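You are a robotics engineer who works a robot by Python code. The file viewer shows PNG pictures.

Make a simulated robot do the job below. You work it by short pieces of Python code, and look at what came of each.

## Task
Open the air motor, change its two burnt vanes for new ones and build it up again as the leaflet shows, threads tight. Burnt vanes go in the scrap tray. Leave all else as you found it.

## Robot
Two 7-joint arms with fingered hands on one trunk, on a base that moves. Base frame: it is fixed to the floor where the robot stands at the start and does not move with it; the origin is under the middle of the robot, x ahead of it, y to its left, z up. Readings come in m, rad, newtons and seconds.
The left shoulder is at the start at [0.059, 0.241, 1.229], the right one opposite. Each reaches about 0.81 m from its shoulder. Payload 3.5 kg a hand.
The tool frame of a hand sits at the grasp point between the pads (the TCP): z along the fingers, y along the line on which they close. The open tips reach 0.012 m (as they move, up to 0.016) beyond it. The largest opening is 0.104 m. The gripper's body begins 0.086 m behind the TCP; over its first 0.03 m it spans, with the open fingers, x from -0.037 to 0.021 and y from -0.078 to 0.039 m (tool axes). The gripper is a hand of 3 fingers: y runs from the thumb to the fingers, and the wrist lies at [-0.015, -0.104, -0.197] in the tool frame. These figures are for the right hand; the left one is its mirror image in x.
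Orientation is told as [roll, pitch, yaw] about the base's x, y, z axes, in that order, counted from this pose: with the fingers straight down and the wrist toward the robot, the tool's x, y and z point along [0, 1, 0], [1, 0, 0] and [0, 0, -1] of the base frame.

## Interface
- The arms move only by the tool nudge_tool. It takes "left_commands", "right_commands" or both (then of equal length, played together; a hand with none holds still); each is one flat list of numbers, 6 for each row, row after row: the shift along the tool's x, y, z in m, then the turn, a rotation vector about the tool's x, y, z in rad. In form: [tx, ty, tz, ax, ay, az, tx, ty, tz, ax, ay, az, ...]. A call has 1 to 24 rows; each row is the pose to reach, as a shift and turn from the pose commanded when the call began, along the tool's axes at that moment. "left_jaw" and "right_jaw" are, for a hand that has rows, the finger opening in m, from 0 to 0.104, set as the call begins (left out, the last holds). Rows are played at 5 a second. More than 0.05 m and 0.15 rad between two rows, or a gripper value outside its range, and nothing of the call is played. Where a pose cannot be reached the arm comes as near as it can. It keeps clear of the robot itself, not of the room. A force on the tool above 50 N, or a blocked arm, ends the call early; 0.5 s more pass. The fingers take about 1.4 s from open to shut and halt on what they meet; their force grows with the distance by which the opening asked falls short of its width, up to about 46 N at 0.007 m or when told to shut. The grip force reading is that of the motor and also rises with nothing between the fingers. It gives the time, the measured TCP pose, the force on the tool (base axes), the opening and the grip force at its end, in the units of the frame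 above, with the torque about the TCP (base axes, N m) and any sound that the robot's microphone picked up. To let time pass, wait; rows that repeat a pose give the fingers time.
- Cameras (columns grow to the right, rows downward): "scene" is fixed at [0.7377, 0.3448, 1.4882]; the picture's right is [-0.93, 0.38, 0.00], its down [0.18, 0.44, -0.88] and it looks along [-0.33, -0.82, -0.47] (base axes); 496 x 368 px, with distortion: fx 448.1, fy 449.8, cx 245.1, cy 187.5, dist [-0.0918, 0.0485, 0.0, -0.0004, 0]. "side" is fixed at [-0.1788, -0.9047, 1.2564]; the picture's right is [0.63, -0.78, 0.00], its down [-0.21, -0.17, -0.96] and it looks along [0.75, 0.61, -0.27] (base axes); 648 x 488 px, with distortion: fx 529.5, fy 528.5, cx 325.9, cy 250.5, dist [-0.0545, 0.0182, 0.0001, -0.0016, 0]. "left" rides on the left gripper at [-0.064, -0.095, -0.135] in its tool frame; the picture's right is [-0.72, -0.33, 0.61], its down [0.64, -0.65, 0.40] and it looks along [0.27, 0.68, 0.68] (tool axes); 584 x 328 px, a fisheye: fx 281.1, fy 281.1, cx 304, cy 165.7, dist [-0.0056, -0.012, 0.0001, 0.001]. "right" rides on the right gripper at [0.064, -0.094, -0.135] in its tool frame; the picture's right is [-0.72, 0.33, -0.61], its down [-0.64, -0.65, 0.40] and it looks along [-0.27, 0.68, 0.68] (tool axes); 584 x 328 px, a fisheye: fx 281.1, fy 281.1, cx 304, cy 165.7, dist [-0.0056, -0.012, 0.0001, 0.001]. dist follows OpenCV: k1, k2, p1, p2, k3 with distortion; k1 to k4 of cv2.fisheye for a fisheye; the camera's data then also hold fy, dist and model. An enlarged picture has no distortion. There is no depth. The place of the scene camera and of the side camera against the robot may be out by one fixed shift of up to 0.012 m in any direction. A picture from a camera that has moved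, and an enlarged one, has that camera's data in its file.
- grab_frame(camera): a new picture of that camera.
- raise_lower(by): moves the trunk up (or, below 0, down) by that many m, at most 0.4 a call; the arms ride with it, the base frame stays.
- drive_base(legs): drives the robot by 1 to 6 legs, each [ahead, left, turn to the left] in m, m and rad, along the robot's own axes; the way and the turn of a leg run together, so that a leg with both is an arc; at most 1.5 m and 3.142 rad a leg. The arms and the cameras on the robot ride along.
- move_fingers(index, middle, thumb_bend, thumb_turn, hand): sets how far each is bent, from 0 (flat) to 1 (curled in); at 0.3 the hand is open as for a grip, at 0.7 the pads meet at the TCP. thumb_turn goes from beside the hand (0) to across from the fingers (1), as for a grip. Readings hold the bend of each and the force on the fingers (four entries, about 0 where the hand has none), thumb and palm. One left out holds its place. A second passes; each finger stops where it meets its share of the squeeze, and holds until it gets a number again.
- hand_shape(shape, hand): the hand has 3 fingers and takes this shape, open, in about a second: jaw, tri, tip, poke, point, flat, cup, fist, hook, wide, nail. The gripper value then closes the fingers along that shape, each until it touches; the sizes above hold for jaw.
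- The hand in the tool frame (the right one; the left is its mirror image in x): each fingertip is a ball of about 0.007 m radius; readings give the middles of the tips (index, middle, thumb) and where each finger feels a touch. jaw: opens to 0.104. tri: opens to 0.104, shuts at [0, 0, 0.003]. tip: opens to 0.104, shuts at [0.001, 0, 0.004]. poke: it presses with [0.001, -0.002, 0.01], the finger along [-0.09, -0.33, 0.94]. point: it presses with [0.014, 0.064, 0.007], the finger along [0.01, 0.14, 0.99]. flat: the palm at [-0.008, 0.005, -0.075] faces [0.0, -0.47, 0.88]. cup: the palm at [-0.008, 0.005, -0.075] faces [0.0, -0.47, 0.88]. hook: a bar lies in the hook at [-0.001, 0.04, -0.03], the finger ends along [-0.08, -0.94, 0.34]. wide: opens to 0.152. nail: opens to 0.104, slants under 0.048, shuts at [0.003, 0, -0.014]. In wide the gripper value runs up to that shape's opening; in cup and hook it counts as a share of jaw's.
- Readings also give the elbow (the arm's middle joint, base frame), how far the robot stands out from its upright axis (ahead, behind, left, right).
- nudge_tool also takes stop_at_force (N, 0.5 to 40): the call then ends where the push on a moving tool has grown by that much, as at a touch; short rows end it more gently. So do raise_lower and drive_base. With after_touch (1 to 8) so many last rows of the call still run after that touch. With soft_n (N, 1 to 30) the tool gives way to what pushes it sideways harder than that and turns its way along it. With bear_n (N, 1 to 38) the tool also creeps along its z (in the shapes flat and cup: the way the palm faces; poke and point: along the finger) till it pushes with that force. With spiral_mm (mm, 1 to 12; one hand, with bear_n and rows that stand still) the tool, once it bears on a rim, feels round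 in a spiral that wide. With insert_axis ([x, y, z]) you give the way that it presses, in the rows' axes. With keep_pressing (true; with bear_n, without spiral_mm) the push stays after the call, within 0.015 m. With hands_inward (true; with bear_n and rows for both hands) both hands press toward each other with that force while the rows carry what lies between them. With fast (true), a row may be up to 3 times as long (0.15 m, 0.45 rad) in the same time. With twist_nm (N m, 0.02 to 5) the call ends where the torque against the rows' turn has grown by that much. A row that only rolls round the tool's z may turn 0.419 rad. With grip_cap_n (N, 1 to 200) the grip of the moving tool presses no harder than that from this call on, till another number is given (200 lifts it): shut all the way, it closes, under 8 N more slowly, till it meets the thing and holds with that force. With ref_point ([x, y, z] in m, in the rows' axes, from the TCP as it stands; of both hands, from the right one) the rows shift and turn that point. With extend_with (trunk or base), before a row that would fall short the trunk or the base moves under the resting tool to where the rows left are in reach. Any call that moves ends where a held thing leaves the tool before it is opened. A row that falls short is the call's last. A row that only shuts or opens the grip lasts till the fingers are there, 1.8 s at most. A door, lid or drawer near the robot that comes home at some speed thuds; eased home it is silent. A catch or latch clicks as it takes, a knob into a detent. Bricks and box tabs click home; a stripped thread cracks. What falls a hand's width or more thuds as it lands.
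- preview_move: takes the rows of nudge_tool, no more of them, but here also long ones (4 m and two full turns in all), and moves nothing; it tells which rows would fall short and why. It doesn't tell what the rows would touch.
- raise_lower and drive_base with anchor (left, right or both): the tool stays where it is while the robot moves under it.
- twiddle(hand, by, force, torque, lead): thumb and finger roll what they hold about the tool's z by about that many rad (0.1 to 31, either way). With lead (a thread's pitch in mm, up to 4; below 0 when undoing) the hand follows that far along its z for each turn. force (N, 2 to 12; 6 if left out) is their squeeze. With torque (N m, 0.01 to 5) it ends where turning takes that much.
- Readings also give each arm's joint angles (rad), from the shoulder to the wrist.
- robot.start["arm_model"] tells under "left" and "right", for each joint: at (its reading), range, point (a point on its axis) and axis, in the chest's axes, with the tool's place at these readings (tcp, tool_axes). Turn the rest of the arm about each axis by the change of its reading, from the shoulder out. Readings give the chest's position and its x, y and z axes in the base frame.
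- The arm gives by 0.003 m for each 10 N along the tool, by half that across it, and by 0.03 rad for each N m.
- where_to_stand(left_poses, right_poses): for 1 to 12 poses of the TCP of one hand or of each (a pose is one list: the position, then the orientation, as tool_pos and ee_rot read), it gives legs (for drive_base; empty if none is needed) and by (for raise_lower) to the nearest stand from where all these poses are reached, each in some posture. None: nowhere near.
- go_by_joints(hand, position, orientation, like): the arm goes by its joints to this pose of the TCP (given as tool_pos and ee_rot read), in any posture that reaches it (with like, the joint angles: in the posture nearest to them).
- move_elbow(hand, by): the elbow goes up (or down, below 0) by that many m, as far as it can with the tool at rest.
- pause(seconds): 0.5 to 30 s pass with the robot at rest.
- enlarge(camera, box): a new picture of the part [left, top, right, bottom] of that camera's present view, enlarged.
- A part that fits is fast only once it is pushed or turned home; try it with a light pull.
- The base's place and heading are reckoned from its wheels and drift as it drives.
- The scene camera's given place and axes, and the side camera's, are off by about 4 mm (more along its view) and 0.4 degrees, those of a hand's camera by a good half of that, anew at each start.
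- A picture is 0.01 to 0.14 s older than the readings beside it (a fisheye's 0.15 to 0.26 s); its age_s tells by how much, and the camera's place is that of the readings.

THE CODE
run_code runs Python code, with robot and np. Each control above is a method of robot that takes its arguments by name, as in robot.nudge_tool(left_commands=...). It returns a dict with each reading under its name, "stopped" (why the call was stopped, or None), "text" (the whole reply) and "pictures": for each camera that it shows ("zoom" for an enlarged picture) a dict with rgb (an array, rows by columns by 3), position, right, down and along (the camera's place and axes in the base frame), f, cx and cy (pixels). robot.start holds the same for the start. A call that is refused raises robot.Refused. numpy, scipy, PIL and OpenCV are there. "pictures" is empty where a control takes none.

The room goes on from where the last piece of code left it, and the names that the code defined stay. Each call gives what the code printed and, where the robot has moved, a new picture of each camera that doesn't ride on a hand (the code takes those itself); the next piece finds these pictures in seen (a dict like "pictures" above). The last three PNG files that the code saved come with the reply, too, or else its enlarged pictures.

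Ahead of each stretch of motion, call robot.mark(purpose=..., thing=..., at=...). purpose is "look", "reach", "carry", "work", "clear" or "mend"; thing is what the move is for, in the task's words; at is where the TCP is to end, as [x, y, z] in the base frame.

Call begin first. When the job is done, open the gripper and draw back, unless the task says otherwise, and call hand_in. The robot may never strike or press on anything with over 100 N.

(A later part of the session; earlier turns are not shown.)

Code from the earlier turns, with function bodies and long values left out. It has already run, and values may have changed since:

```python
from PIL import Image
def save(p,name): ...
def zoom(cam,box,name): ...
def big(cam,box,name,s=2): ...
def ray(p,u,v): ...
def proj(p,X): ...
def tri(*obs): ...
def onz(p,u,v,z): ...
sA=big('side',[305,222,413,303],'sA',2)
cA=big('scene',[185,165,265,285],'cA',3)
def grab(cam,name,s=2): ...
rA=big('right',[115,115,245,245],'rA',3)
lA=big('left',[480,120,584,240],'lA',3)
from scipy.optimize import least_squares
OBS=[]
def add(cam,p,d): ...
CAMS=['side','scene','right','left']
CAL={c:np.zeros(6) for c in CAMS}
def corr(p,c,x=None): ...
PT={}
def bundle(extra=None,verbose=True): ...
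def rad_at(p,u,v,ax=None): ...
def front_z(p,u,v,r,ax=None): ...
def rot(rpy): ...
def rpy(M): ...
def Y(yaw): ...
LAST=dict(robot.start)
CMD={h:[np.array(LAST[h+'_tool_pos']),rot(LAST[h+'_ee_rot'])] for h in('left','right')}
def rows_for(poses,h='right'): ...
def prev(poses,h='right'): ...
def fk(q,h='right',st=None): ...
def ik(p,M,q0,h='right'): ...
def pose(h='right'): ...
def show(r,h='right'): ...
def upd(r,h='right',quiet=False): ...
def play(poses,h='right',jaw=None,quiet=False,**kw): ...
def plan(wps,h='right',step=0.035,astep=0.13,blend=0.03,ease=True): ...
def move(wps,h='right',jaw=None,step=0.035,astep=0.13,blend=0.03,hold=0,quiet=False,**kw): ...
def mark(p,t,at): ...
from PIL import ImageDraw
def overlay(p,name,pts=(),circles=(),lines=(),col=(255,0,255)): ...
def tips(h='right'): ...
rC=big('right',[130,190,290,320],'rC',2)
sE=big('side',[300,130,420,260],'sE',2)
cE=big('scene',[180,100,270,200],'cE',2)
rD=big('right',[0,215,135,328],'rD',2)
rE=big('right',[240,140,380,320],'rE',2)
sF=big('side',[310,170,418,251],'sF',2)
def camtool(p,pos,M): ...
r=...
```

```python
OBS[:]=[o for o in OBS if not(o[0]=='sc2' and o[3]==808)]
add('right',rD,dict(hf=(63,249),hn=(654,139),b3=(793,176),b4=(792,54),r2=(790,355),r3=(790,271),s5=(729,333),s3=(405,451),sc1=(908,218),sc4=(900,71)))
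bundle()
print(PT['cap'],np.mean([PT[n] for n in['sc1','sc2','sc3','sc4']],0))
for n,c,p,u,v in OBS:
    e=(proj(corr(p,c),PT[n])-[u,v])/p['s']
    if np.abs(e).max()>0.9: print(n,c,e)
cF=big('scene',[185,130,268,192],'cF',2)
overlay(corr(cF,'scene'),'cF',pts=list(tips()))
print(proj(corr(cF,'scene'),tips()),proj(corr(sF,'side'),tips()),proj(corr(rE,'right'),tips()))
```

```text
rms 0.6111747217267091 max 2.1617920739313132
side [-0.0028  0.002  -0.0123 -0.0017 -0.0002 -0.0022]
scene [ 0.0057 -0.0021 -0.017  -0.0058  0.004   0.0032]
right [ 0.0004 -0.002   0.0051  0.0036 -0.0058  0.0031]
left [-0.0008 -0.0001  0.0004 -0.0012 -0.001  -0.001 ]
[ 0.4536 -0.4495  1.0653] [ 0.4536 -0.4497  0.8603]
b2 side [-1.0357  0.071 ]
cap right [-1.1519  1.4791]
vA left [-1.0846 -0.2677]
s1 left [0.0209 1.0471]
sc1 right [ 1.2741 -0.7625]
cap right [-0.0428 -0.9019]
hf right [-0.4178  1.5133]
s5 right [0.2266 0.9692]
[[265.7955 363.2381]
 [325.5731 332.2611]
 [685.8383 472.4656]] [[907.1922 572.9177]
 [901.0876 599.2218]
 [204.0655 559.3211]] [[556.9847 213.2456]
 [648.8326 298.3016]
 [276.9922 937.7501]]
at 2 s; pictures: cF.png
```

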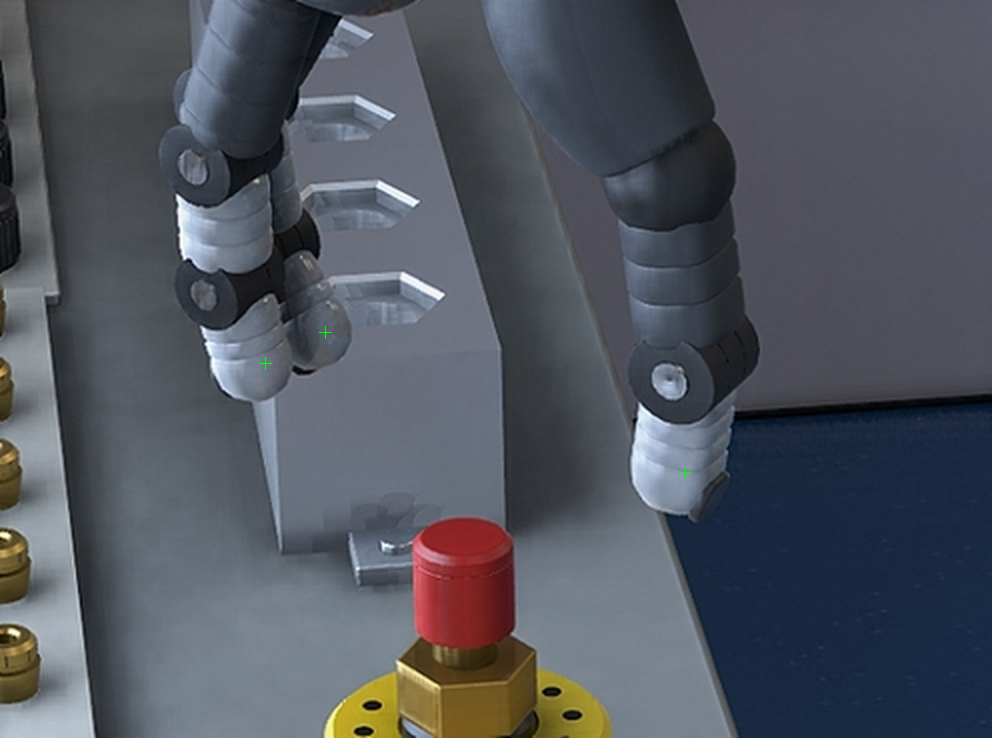

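```python
KNOWN={}
T_=tips()
add('scene',cF,dict(t1i=(253,362),t1m=(316,333),t1t=(674,472)))
add('side',sF,dict(t1m=(925,615),t1t=(225,572)))
add('right',rE,dict(t1i=(576,197),t1m=(672,280),cap=(331,548)))
KNOWN.update(t1i=T_[0],t1m=T_[1],t1t=T_[2])
def key(p): return tuple(np.round(p['position'],4))
PN={}
def bundle(verbose=True,sp=0.0006,sr=0.0015):
    names=sorted({o[0] for o in OBS}); keys=sorted({key(o[2]) for o in OBS if o[1]=='right'})
    X0=[PT[n] if n in PT else KNOWN[n] if n in KNOWN else tri(*[(corr(o[2],o[1]),o[3],o[4]) for o in OBS if o[0]==n])[0] for n in names]
    k0=27+6*len(keys)
    x0=np.concatenate([np.concatenate([CAL[c] for c in CAMS]),np.zeros(k0-24),np.ravel(X0)])
    def res(x,split=False):
        cal={c:x[6*i:6*i+6] for i,c in enumerate(CAMS)}; sh=x[24:27]
        pn={k:x[27+6*i:33+6*i] for i,k in enumerate(keys)}
        X={n:x[k0+3*i:k0+3+3*i] for i,n in enumerate(names)}
        r=[];cache={}
        for n,c,p,u,v in OBS:
            if id(p) not in cache: cache[id(p)]=corr(p,c,cal[c]+(pn[key(p)] if c=='right' else 0))
            r+=list((proj(cache[id(p)],X[n])-[u,v])/((2.0 if n in KNOWN else 0.7)*p['s']))
        ro=np.array(r)
        for c,p in(('side',sA),('scene',cA)):
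            A=np.stack([p['right'],p['down'],p['along']],1)
            r+=list((cal[c][:3]-A.T@sh)/[.0025,.0025,.005])+list(cal[c][3:]/0.005)
        r+=list(sh/0.006)
        for c in('right','left'): r+=list(cal[c][:3]/0.002)+list(cal[c][3:]/0.003)
        for k in keys: r+=list(pn[k][:3]/sp)+list(pn[k][3:]/sr)
        for n in KNOWN: r+=list((X[n]-KNOWN[n])/0.001)
        for g in(['s1','s3','s5','r1','r2','r3','r4'],['b1','b2','b3','b4','hf','hn'],['sc1','sc2','sc3','sc4']):
            z=np.array([X[n][2] for n in g]); r+=list((z-z.mean())/0.0001)
        if split: return ro,cal,X,pn
        return np.array(r)
    s=least_squares(res,x0,x_scale=1e-3,loss='soft_l1',f_scale=2)
    ro,cal,X,pn=res(s.x,True); CAL.update(cal); PT.update(X); PN.update(pn)
    if verbose:
        print('rms',np.sqrt(np.mean(ro**2)),'max',np.abs(ro).max())
        for c in CAMS: print(c,cal[c])
        for k in keys: print(k,pn[k])
        for n in KNOWN: print(n,X[n]-KNOWN[n])
        print('cap',PT['cap'],np.mean([PT[n] for n in['sc1','sc2','sc3','sc4']],0),'slot span',np.linalg.norm(PT['s1']-PT['s5']),'screws',np.linalg.norm(PT['sc1']-PT['sc2']),np.linalg.norm(PT['sc1']-PT['sc4']))
bundle()
```

```text
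rms 0.5902414191858755 max 2.734899897982359
side [-0.005  -0.0003 -0.0066 -0.0024 -0.0005 -0.0009]
scene [ 0.0066 -0.0023 -0.0133 -0.0055  0.0049  0.0019]
right [-0.0011 -0.0012  0.004   0.0042 -0.0049  0.0016]
left [-0.0003  0.0003  0.0007 -0.0024 -0.0004 -0.0004]
(np.float64(0.235), np.float64(-0.2842), np.float64(1.3628)) [-0.0006 -0.0005  0.0012  0.001   0.      0.0024]
(np.float64(0.4539), np.float64(-0.3349), np.float64(1.2314)) [ 0.0005  0.0004 -0.0007 -0.0001 -0.001  -0.0017]
t1i [ 0.0002 -0.001   0.0006]
t1m [-0.0004 -0.0009  0.0001]
t1t [-0.     -0.0004 -0.0001]
cap [ 0.4526 -0.4468  1.0664] [ 0.4521 -0.4469  0.8629] slot span 0.14490860966935576 screws 0.10450916061771277 0.06804068955274518
at 2 s; pictures: none, as the robot has not moved
```

```python
AX=np.array([0.4520,-0.4470]); TZ=0.850
r=move([([*AX,1.012],Y(-1.0))],step=0.025,quiet=True)
r=move([([*AX,0.9945],Y(-1.0))],step=0.006,stop_at_force=4)
sF=big('side',[300,195,420,300],'sF',2)
overlay(corr(sF,'side'),'sF',pts=list(tips()))
```

```text
t 5.2 stop None | pos [0.4532, -0.446, 0.9949] rot [0.0, 0.0, -0.997] F [-0.9, 0.0, 0.8] T [0.01, 0.0, 0.01] w 0.072 g 0.1 ff [0.0, 0.0, 0.0, 0.1, 0.1]
    {"right joints allow a turn about the tool's z of": [1.92, -6.283]}
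at 5 s; pictures: scene, side, sF.png
```

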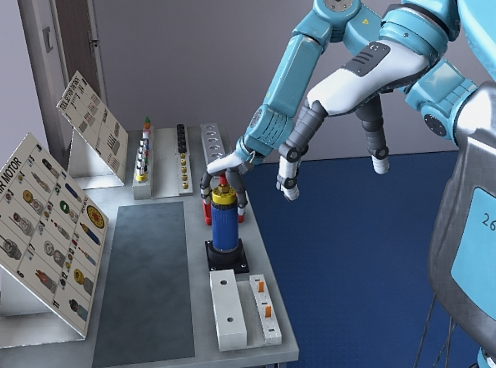

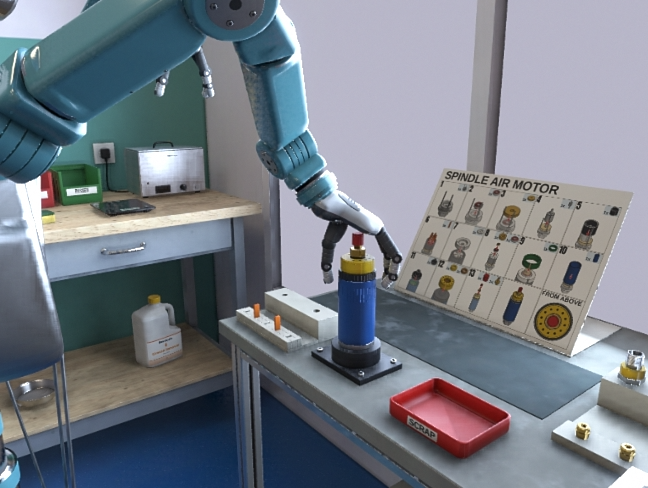

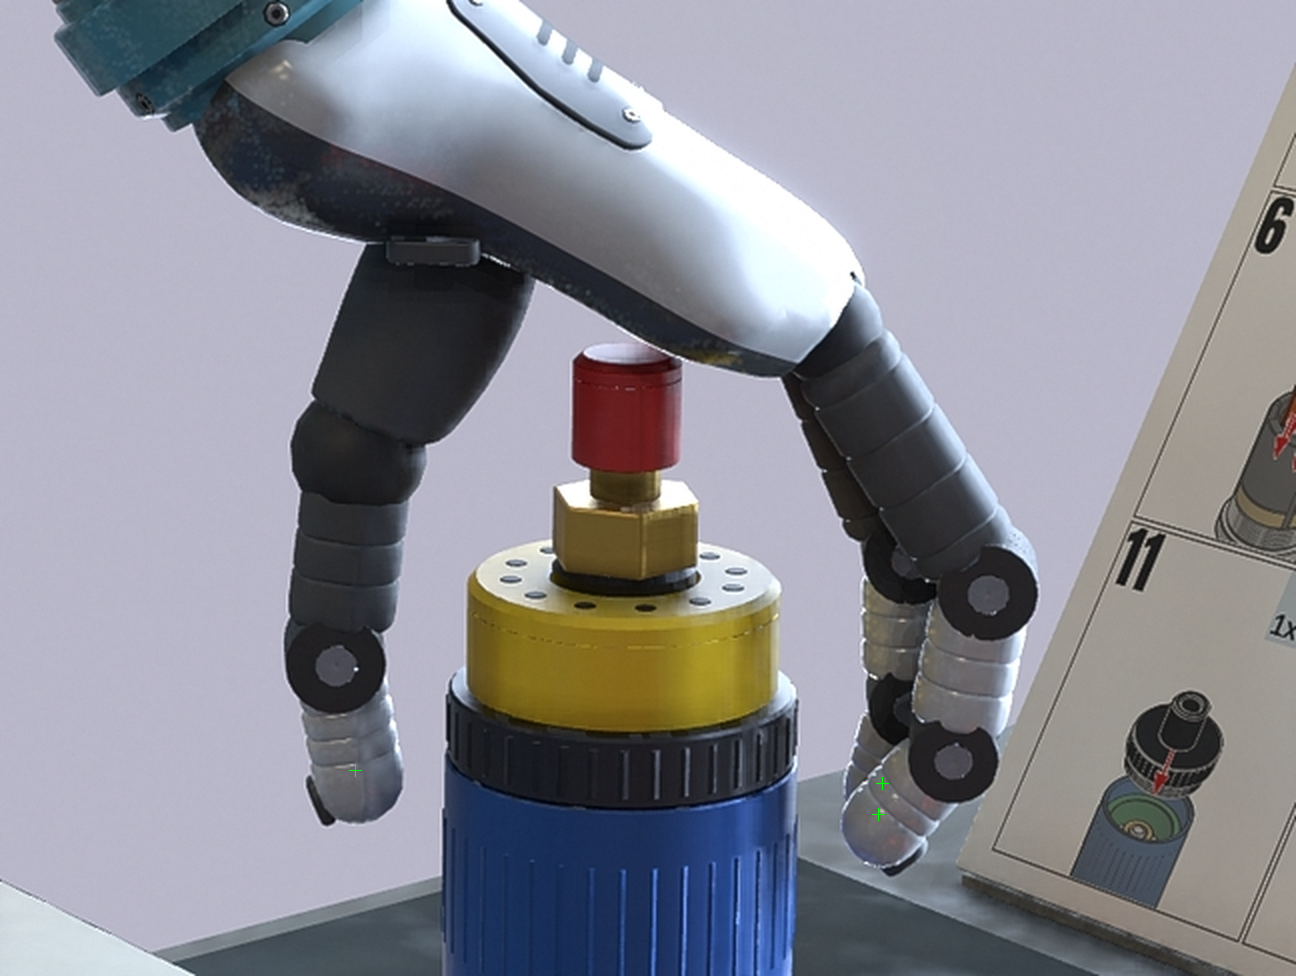

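```python
add('side',sF,dict(t2m=(886,824),t2t=(355,781)))
T_=np.array([CMD['right'][0]+CMD['right'][1]@np.array(t) for t in LAST['right_fingertips']]); KNOWN.update(t2m=T_[1],t2t=T_[2])
def here(h='right'): return (CMD[h][0].copy(),CMD[h][1].copy())
mark('work','air motor housing',[*AX,0.9945])
r=play([here()]*4,jaw=0.0,grip_cap_n=35)
print(r['right_fingertips'],r['right_finger forces'])
print(r['text'][-900:])
rF=big('right',[220,130,400,320],'rF',2)
sG=big('side',[300,195,420,300],'sG',2)
```

```text
t 7.0 stop None | pos [0.4527, -0.4459, 0.9948] rot [0.0, 0.001, -0.997] F [-0.6, -0.4, 0.4] T [0.02, -0.01, -0.01] w 0.0445 g 35.1 ff [21.2, 11.7, 0.1, 0.0, 33.5]
    {'left_mean force': [-0.06, 0.02, 0.03], 'right_mean force': [-0.14, -0.03, -0.07], 'right_touch': [[0.0056, 0.0287, 0.0048], [-0.0112, 0.0269, 0.0037], [0.001, -0.0296, 0.0033]], "right joints allow a turn about the tool's z of": [1.92, -6.283]}
[[0.0072, 0.0311, 0.0037], [-0.0112, 0.0317, 0.0033], [-0.0006, -0.0331, 0.0032]] [21.2, 11.7, 0.1, 0.0, 33.5, 0.0]

right_contact_force: [-0.6, -0.4, 0.4]
right_mean force: [-0.14, -0.03, -0.07]
right_ft_torque: [0.02, -0.01, -0.01]
right_grip_width: 0.0445
right_grasp_force: 35.1
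right_shape: jaw
right_bend: [0.51, 0.51, 0.55, 1.0]
right_finger forces: [21.2, 11.7, 0.1, 0.0, 33.5, 0.0]
right_fingertips: [[0.0072, 0.0311, 0.0037], [-0.0112, 0.0317, 0.0033], [-0.0006, -0.0331, 0.0032]]
right_touch: [[0.0056, 0.0287, 0.0048], [-0.0112, 0.0269, 0.0037], [0.001, -0.0296, 0.0033]]
right_joint angles: [-0.496, 2.295, 0.11, 2.054, 1.134, -1.002, 2.115]
right_elbow: [0.1967, -0.4663, 1.3789]
right joints allow a turn about the tool's z of: [1.92, -6.283]
trunk travel left (down, up): [-0.325, 0.429]
robot x, y, heading: [-0.0018, -0.0007, 0.003]
stands out: [0.557, 0.24, 0.311, 0.541]
chest position: [0.0385, -0.0001, 1.2304]
chest axes: [[0.9941, 0.0, -0.1083], [0.0, 1.0, -0.0001], [0.1083, 0.0001, 0.9941]]
at 7 s; pictures: scene, side, rF.png, sG.png
```

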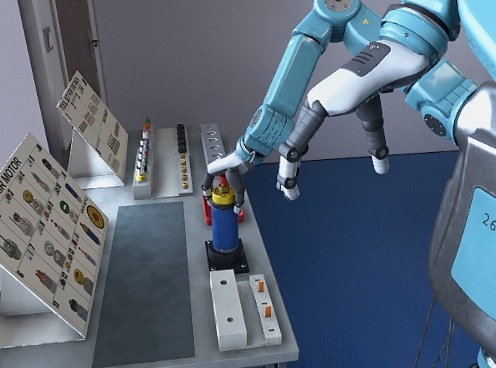

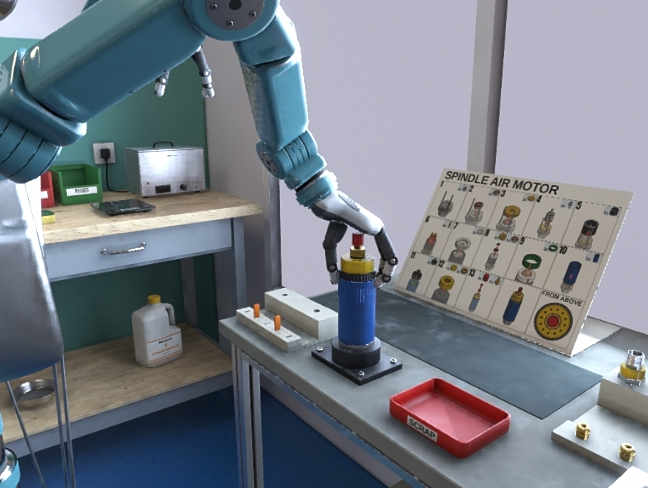

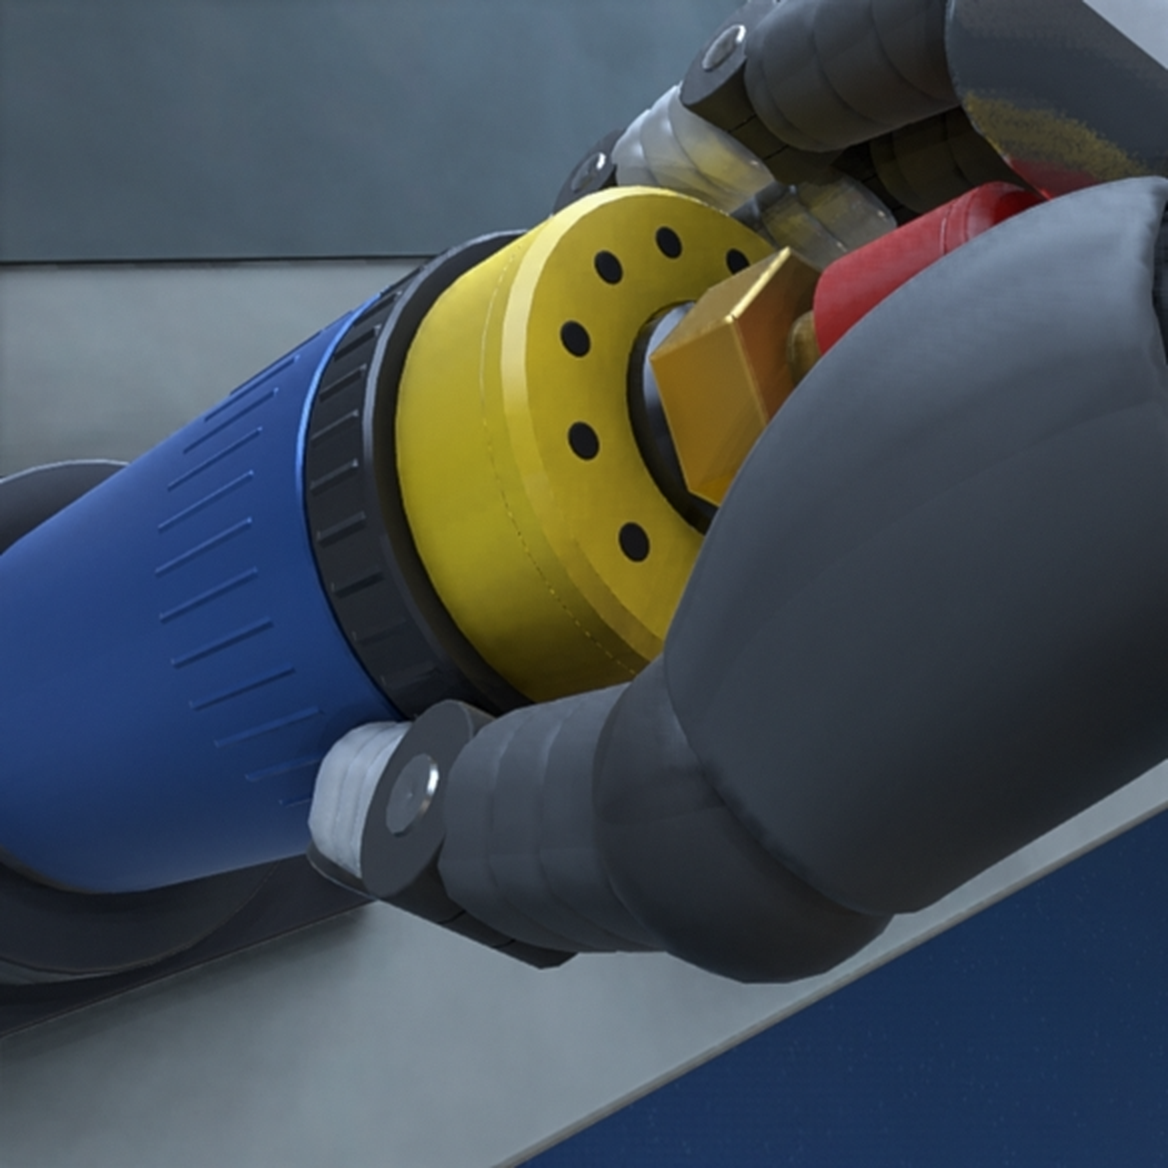

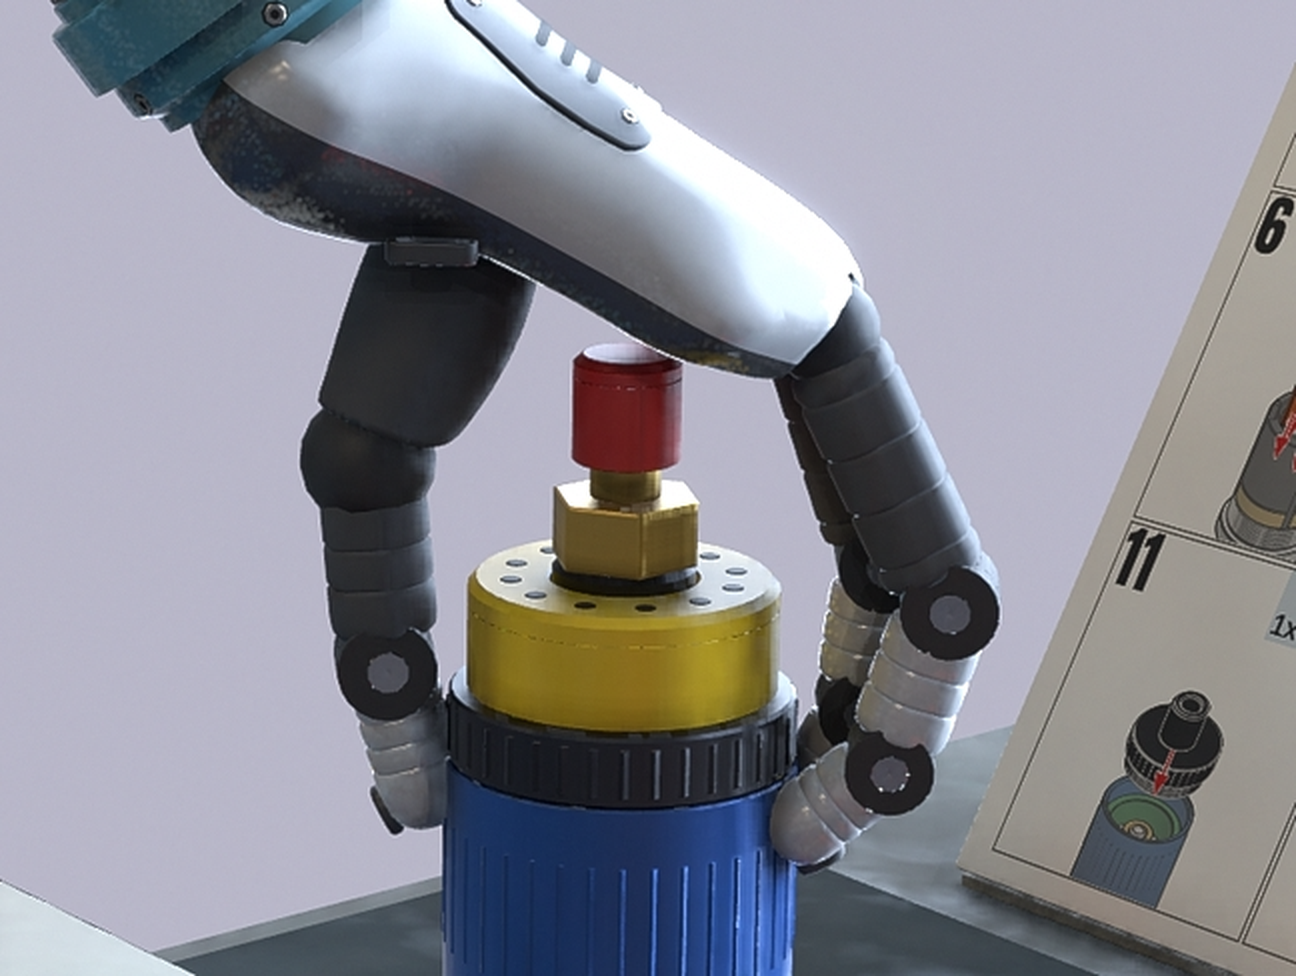

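```python
def yaw(h='right'): return rpy(CMD[h][1])[2]
def show(r,h='right'):
    print('t',r.get('t'),'stop',r['stopped'],'| pos',r[h+'_tool_pos'],'rot',r[h+'_ee_rot'],'F',r.get(h+'_mean force',r[h+'_contact_force']),'T',r[h+'_ft_torque'],'w',r[h+'_grip_width'],'g',r[h+'_grasp_force'],'ff',r[h+'_finger forces'])
    known=set(robot.start.keys())
    ex={k:v for k,v in r.items() if k not in known and k not in('text','pictures') and 'mean force' not in k and 'joints allow' not in k}
    if ex: print('   ',ex)
ZG=0.9945
r=play([([*AX,ZG],Y(-1.0+0.03*i)) for i in range(1,13)],twist_nm=0.35)
print(r['text'][:300]); print(r['right_fingertips'])
sG=big('side',[300,195,420,300],'sG',2)
```

```text
t 9.6 stop stopped in row 7 (right hand): the torque grew by the amount asked; the commanded pose is now the measured one | pos [0.451, -0.4476, 0.996] rot [0.0, 0.002, -0.852] F [-1.3, 0.0, -0.4] T [0.04, 0.03, -0.29] w 0.0428 g 34.7 ff [22.2, 12.9, 0.0, 0.1, 34.1, 0.0]
    {'right_touch': [[0.0056, 0.0295, 0.0042], [-0.01, 0.0271, 0.0044], [0.0016, -0.0289, 0.0029]], 'stopped in row 7 (right hand)': 'the torque grew by the amount asked; the commanded pose is now the measured one'}
t: 9.6
left_tool_pos: [0.481, -0.0039, 1.2811]
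left_ee_rot: [-0.001, 0.001, -0.001]
left_contact_force: [-0.4, -0.2, 0.1]
left_ft_torque: [0.02, -0.02, -0.02]
left_grip_width: 0.1037
left_grasp_force: 0.1
left_shape: jaw
left_bend: [0.3, 0.3, 0.3, 0.97]
left_finger forces: [0.0, 0.1, 0.0, 0.0, 0.0, 
[[0.0059, 0.0323, 0.0036], [-0.0111, 0.0309, 0.0042], [0.0021, -0.033, 0.0033]]
at 10 s; pictures: scene, side, sG.png
```

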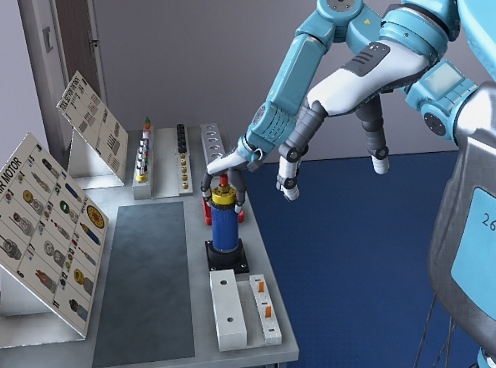

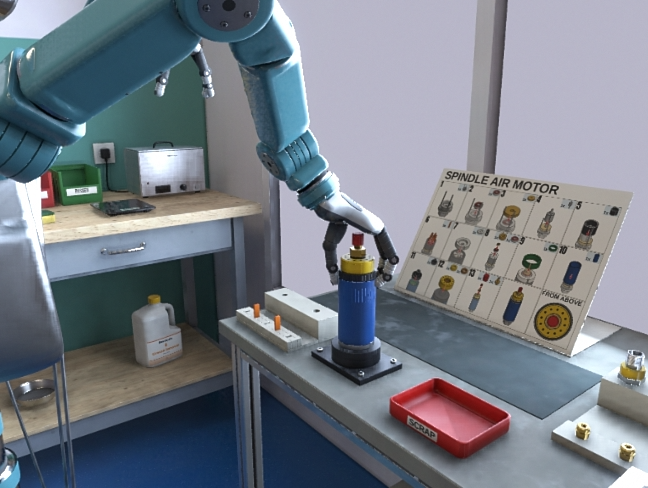

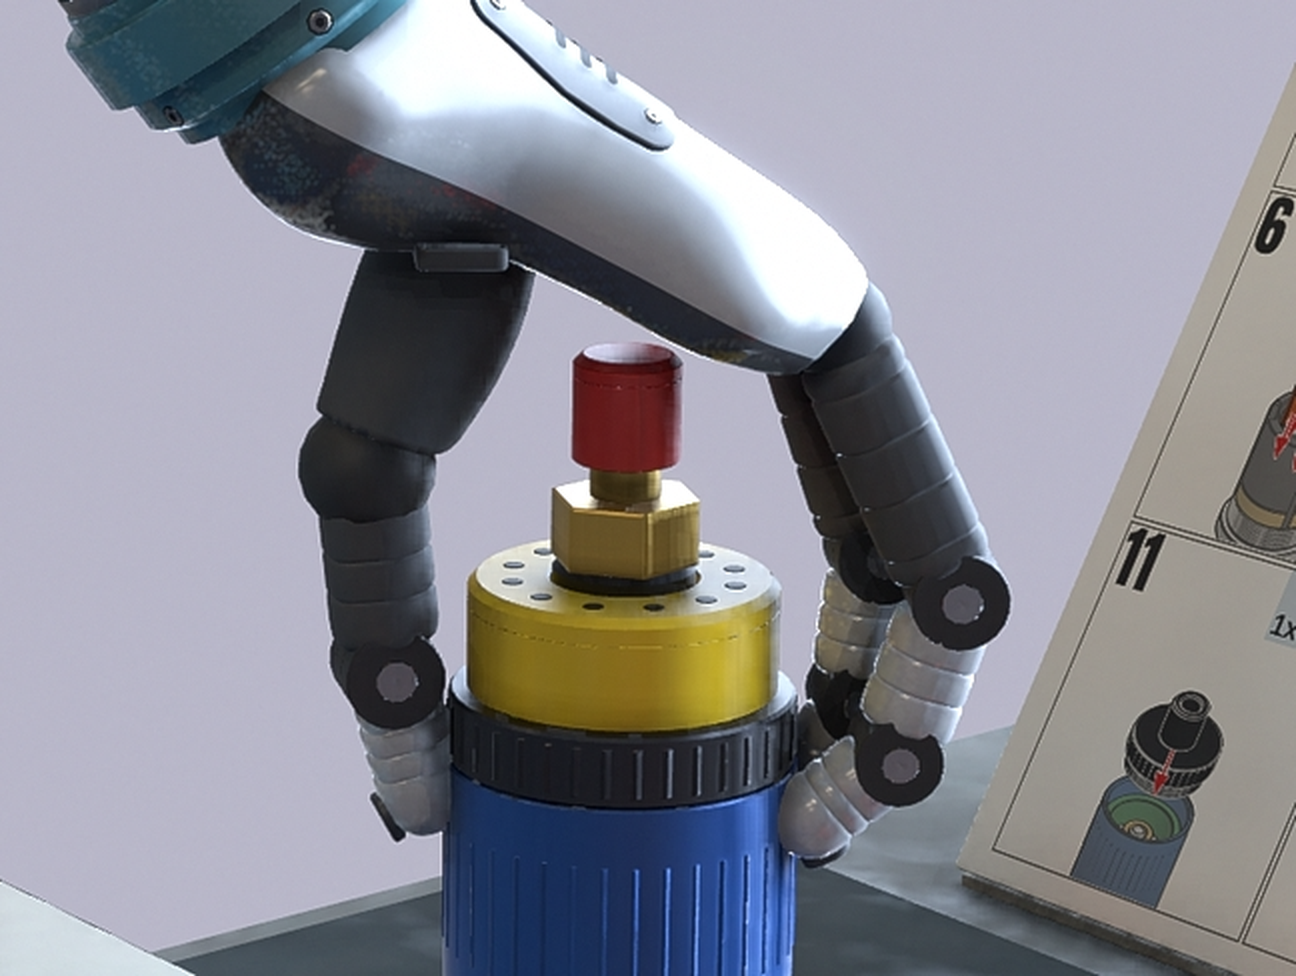

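```python
def campose(h='right'):
    p=robot.grab_frame(camera=h)['pictures'][h]; return np.array(p['position']),np.stack([p['right'],p['down'],p['along']],1)
print(camtool(rC,np.array([0.4487,-0.4483,1.095]),Y(-1)))
print(camtool(rF,np.array([0.452,-0.447,0.9945]),Y(-1)))
cp,cM=campose(); print(cp, camtool(dict(position=cp,right=cM[:,0],down=cM[:,1],along=cM[:,2]),*pose()))
print('fk',fk(LAST['right_joint angles'])[0],rpy(fk(LAST['right_joint angles'])[1]))
r=robot.preview_move(right_commands=[0,0,0,0,0,0]); print({k:v for k,v in r.items() if k!='pictures'}); print(tips())
```

```text
(array([ 0.0656, -0.0926, -0.1364]), array([-0.7169,  0.329 , -0.6146, -0.6436, -0.6516,  0.4017, -0.2683,  0.6835,  0.6788]))
(array([ 0.0642, -0.0954, -0.1374]), array([-0.7171,  0.3315, -0.6132, -0.6447, -0.6501,  0.4024, -0.2652,  0.6838,  0.6798]))
[ 0.4382 -0.3359  1.1323] (array([ 0.0639, -0.0928, -0.1361]), array([-0.7178,  0.3279, -0.6142, -0.642 , -0.653 ,  0.4017, -0.2693,  0.6828,  0.6792]))
fk [ 0.4509 -0.4481  0.9947] [-0.0016  0.0045 -0.8523]
{'stopped': None, 'text': 'every row is in reach\nright fingertips at the last pose, as now bent (base frame): [[0.478, -0.468, 0.991], [0.464, -0.478, 0.991], [0.431, -0.422, 0.992]]', 'every row is in reach': '', 'right fingertips at the last pose, as now bent (base frame)': [[0.478, -0.468, 0.991], [0.464, -0.478, 0.991], [0.431, -0.422, 0.992]]}
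[[ 0.4767 -0.468   0.9923]
 [ 0.463  -0.4782  0.9917]
 [ 0.4308 -0.4214  0.9928]]
at 10 s; pictures: scene, side
```

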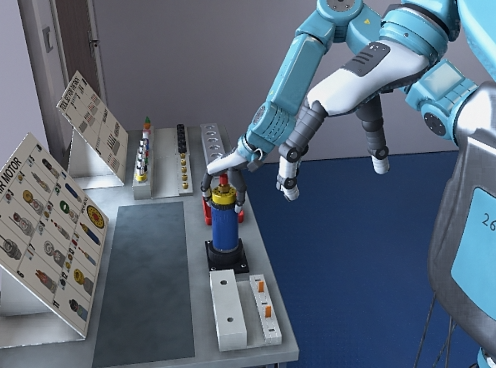

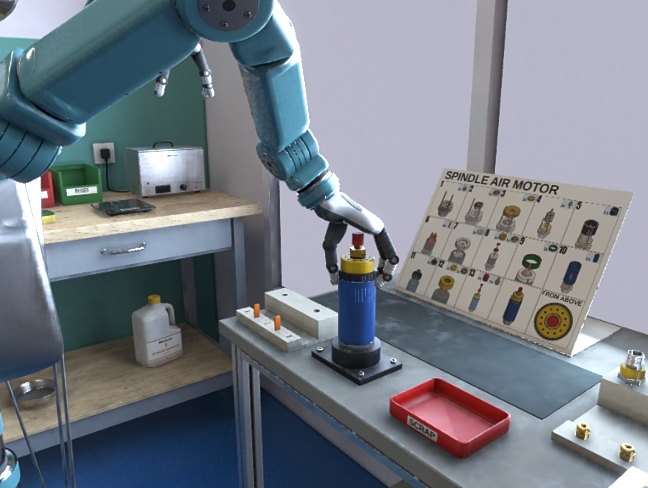

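```python
def resync(h='right',n=5):
    p,M=pose(h); ft=np.array(LAST[h+'_fingertips']); est=[]
    for i in range(n):
        d=np.ones(3)*(i/n-0.4)*0.001
        r=robot.preview_move(**{h+'_commands':[float(x) for x in M.T@d]+[0,0,0]})
        k=[k for k in r if k.startswith(h+' fingertips at')][0]
        est.append((np.array(r[k])-d-ft@M.T).mean(0))
    CMD[h]=[np.mean(est,0),M]; return CMD[h][0]
def play(poses,h='right',jaw=None,quiet=False,**kw):
    a={h+'_commands':rows_for(poses,h)}
    if jaw is not None: a[h+'_jaw']=float(jaw)
    r=upd(robot.nudge_tool(**a,**kw),h,quiet)
    if r['stopped'] or 'bear_n' in kw or 'soft_n' in kw: print('   cmd',resync(h))
    else: CMD[h]=[np.array(poses[-1][0],float),poses[-1][1]]
    return r
print(resync())
y0=yaw()
r=play([([*AX,ZG],Y(y0+0.03*i)) for i in range(1,13)],twist_nm=0.25)
print(r['right_fingertips'])
sG=big('side',[300,215,420,365],'sG',2)
```

```text
[ 0.4519 -0.4475  0.9953]
t 12.2 stop None | pos [0.4524, -0.4474, 0.9948] rot [0.0, -0.003, -0.484] F [2.3, 1.8, 1.4] T [0.01, 0.03, -0.03] w 0.0429 g 35.3 ff [22.1, 13.3, 0.0, 0.0, 34.0, 0.0]
    {'right_touch': [[0.0063, 0.0295, 0.0032], [-0.0094, 0.028, 0.0037], [-0.0019, -0.0286, 0.0029]]}
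[[0.0065, 0.0319, 0.0033], [-0.0114, 0.0317, 0.0034], [-0.0025, -0.0325, 0.0027]]
at 12 s; pictures: scene, side, sG.png
```

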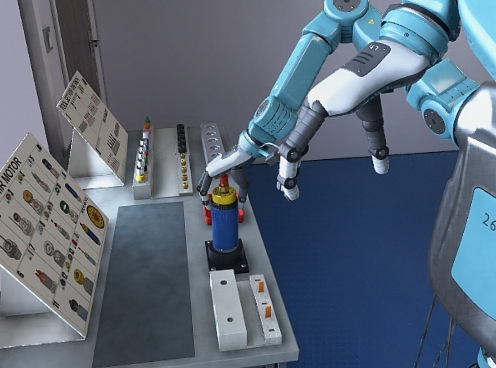

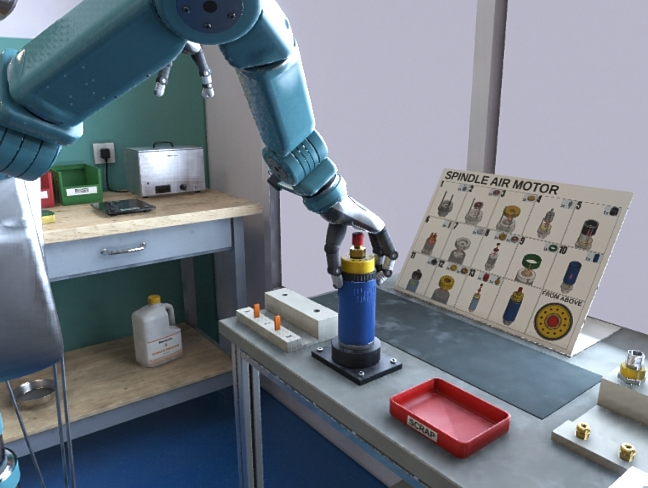

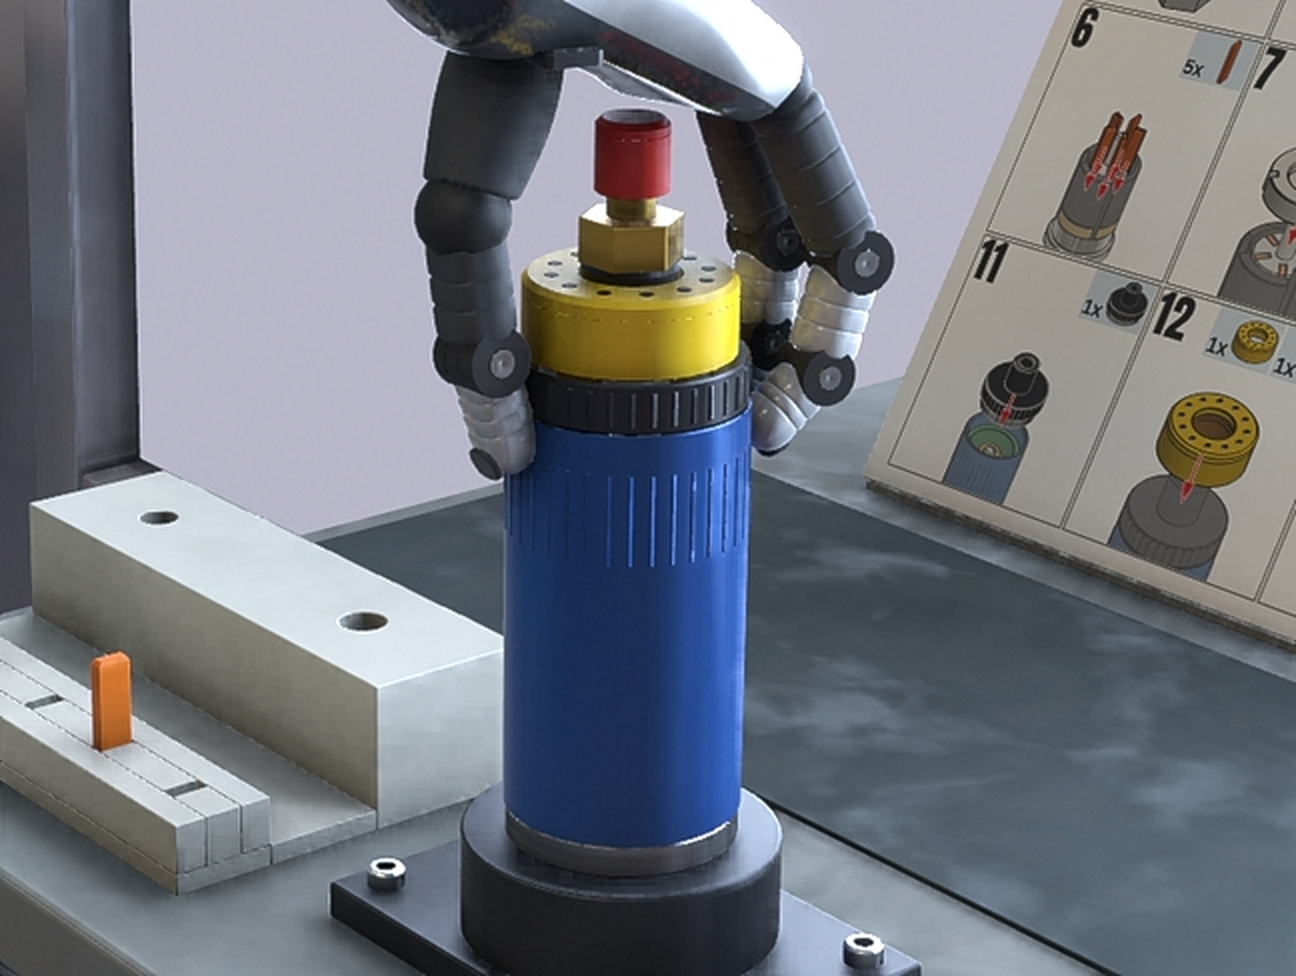

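```python
def stroke(y1,dz=0,da=0.25,jaw=None,hold=0,xy=None,**kw):
    y0=yaw(); p0=CMD['right'][0].copy(); n=max(1,int(np.ceil(abs(y1-y0)/da)))
    p1=p0+[0,0,dz]
    if xy is not None: p1[:2]=xy
    w=np.ones(n+1); w[0]=0.5; w[-1]=0.5; u=np.cumsum(w)/w.sum()
    ps=[(p0+(p1-p0)*x,Y(y0+(y1-y0)*x)) for x in u]
    return play(ps+[ps[-1]]*hold,jaw=jaw,**kw)
r=stroke(1.8,dz=0.0005,twist_nm=0.4)
print(r['right_joint angles'],r['right_elbow'],r['right_fingertips'])
sG=big('side',[300,215,420,365],'sG',2)
sH=big('side',[300,320,410,400],'sH',2)
```

```text
t 14.9 stop None | pos [0.4528, -0.4472, 0.9962] rot [-0.002, 0.002, 1.81] F [4.3, 1.7, 2.4] T [0.06, -0.01, -0.06] w 0.043 g 35.1 ff [21.2, 12.4, 0.1, 0.0, 33.2, 0.1]
    {'right_touch': [[0.0062, 0.0285, 0.0041], [-0.0099, 0.0282, 0.004], [-0.0002, -0.0292, 0.0037]]}
[-0.904, 2.379, 0.086, 1.059, -0.005, 1.431, 0.803] [0.2608, -0.4476, 1.318] [[0.0058, 0.0316, 0.0031], [-0.0114, 0.0315, 0.0035], [0.0002, -0.0335, 0.0033]]
at 15 s; pictures: scene, side, sG.png, sH.png
```

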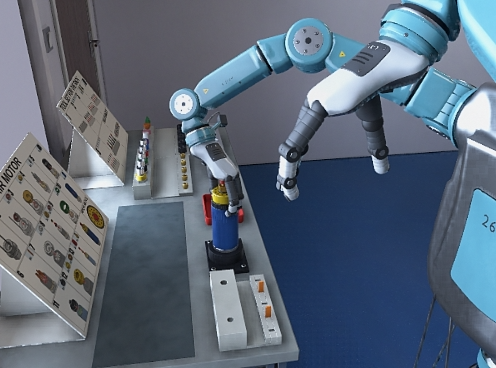

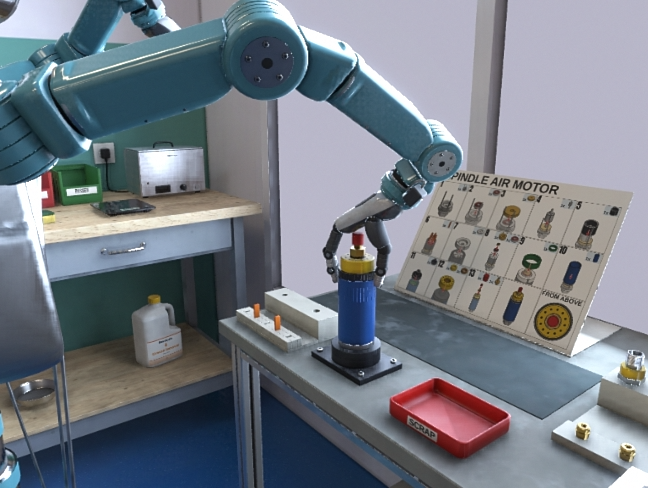

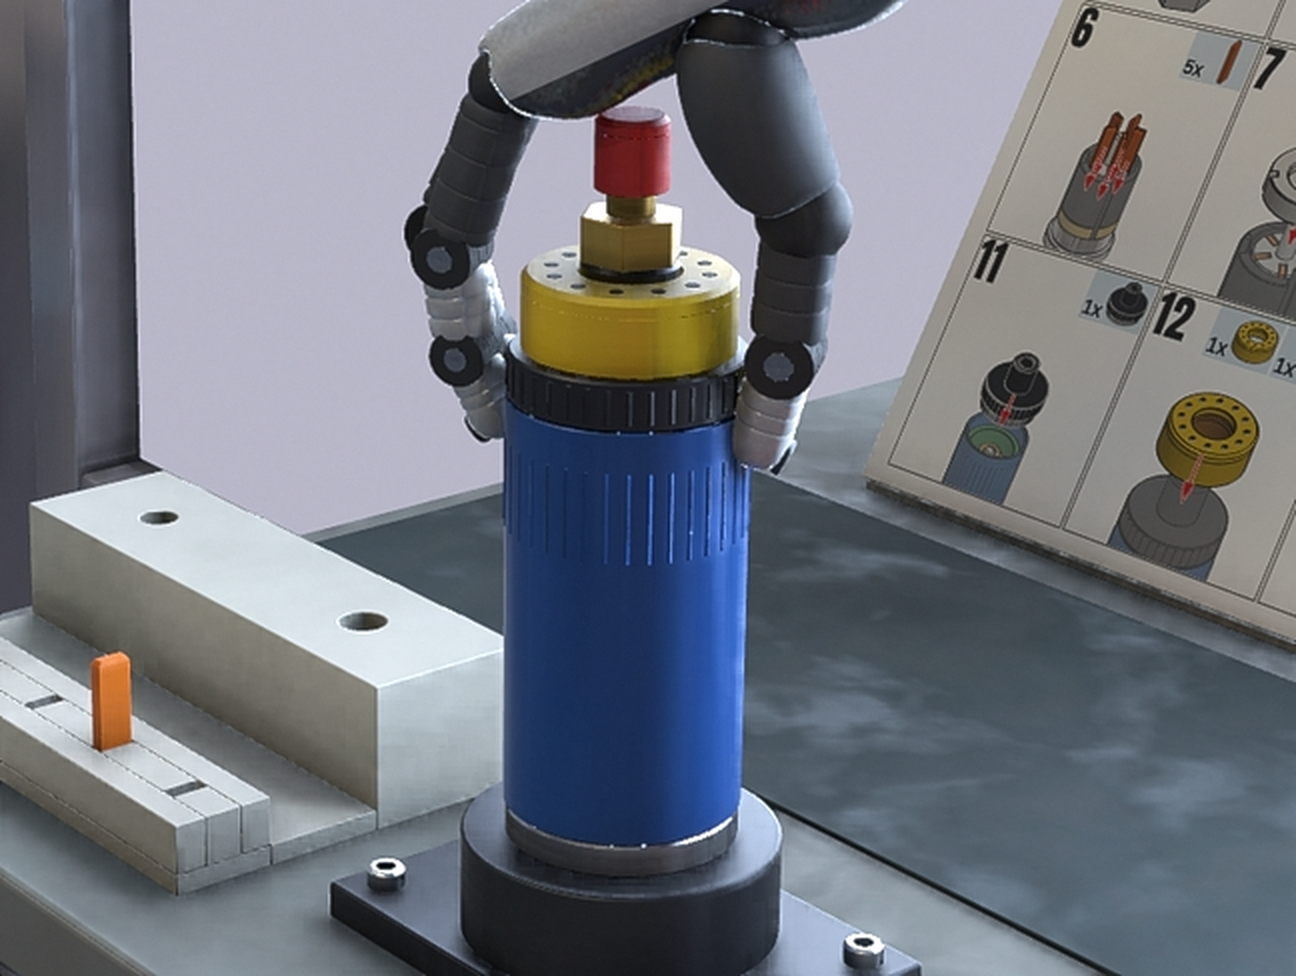

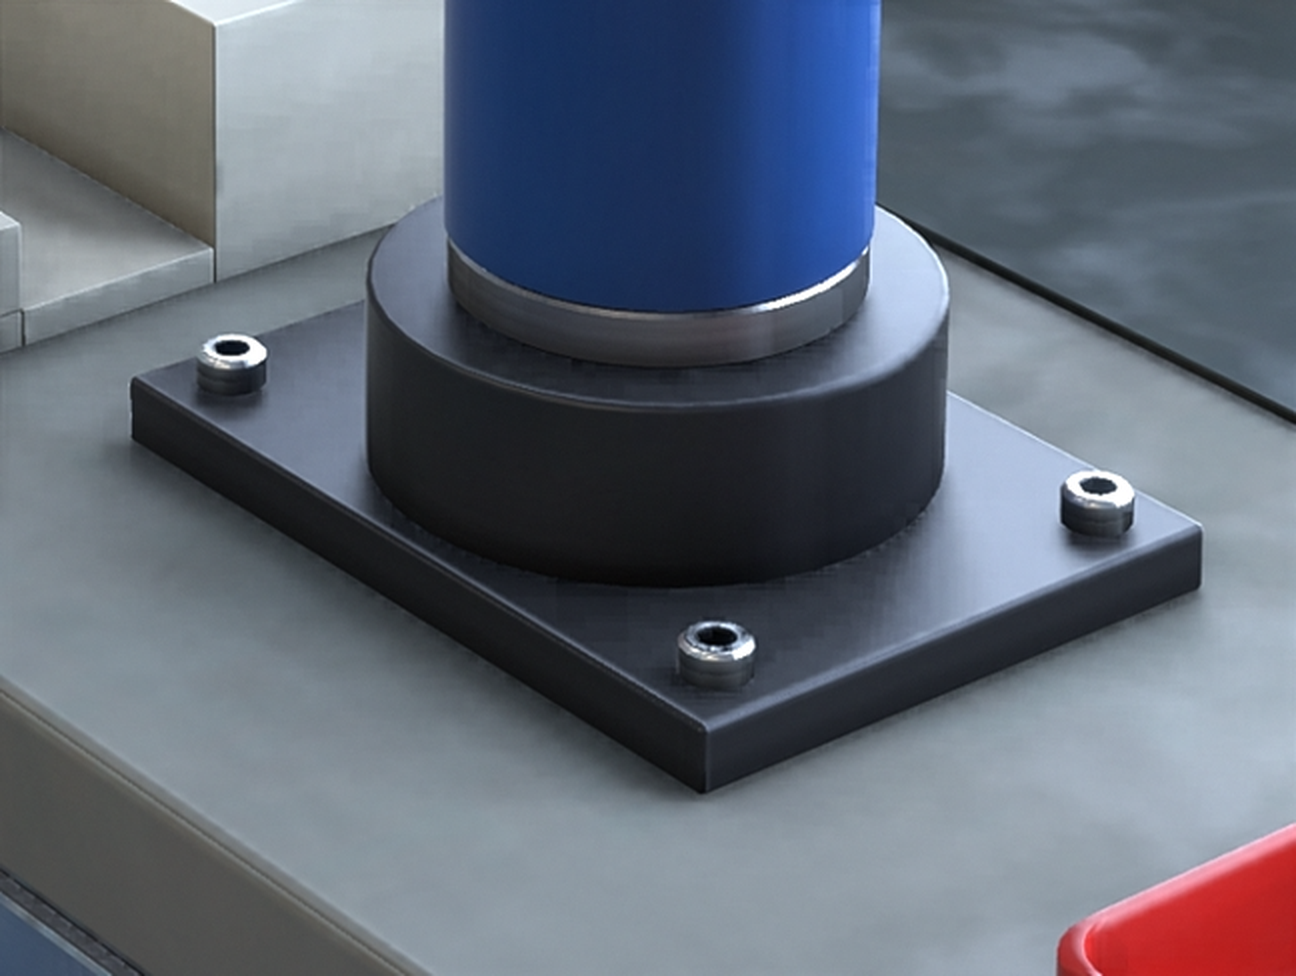

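```python
PITCH=0.0015
def gap(name=None):
    r=robot.enlarge(camera='side',box=[300,320,410,400]); p=dict(r['pictures']['zoom']); p['s']=2
    a=p['rgb'].astype(float)[:, 320:340].mean(1); bl=a[:,2]-a[:,0]
    th=(np.median(bl[20:40])+10)/2
    i=np.where(bl[:190]>th)[0].max(); v=i+(bl[i]-th)/(bl[i]-bl[i+1])
    if name: Image.fromarray(p['rgb']).save(name+'.png')
    return round(float((157.8-v)*0.272),2)
print('gap',gap())
AX=np.array([0.4523,-0.4469])
TURN=2.72
def back(y1,op=0.072):
    y0=yaw(); p0=CMD['right'][0].copy(); p1=p0.copy(); p1[:2]=AX; n=int(np.ceil(abs(y1-y0)/0.36))
    w=np.ones(n+1); w[0]=0.5; w[-1]=0.5; u=np.cumsum(w)/w.sum()
    return play([here()]+[(p1,Y(y0+(y1-y0)*x)) for x in u],jaw=op,quiet=True)
def grip(cap=25): return play([here()],jaw=0.0,grip_cap_n=cap,quiet=True)
def undo(ya=-1.3,yb=1.85):
    global TURN
    r=back(ya); g0=gap()
    if r['stopped']: show(r); return False
    r=grip(); 
    r=stroke(yb,dz=PITCH*(yb-ya)/2/np.pi,da=0.3,twist_nm=0.5); TURN+=yaw()-ya
    print('turns',round(TURN/2/np.pi,2),'gap free',g0,'gap',gap('gap'),'z',CMD['right'][0][2]); return not r['stopped']
CMD_=CMD['right'][0].copy()
for i in range(2):
    if not undo(): break
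```

```text
gap 0.86
t 23.7 stop None | pos [0.4535, -0.4461, 0.9942] rot [0.003, 0.002, 1.861] F [1.7, 1.6, 0.4] T [-0.01, 0.0, -0.03] w 0.0458 g 24.9 ff [15.7, 10.3, 0.0, 0.0, 24.1, 0.0]
    {'right_touch': [[0.0053, 0.0282, 0.0044], [-0.0096, 0.0268, 0.0041], [0.0001, -0.0282, 0.0024]]}
turns 0.93 gap free 0.88 gap 1.58 z 0.9957520071061092
t 31.9 stop None | pos [0.4523, -0.4452, 0.9944] rot [0.003, 0.0, 1.856] F [0.8, 0.5, -0.4] T [0.01, 0.03, -0.02] w 0.0455 g 25.1 ff [16.0, 10.0, 0.0, 0.0, 24.3, 0.0]
    {'right_touch': [[0.0064, 0.0278, 0.0046], [-0.0092, 0.0264, 0.004], [0.0004, -0.0289, 0.0033]]}
turns 1.44 gap free 1.61 gap 2.28 z 0.9965040142122185
at 32 s; pictures: scene, side, gap.png
```

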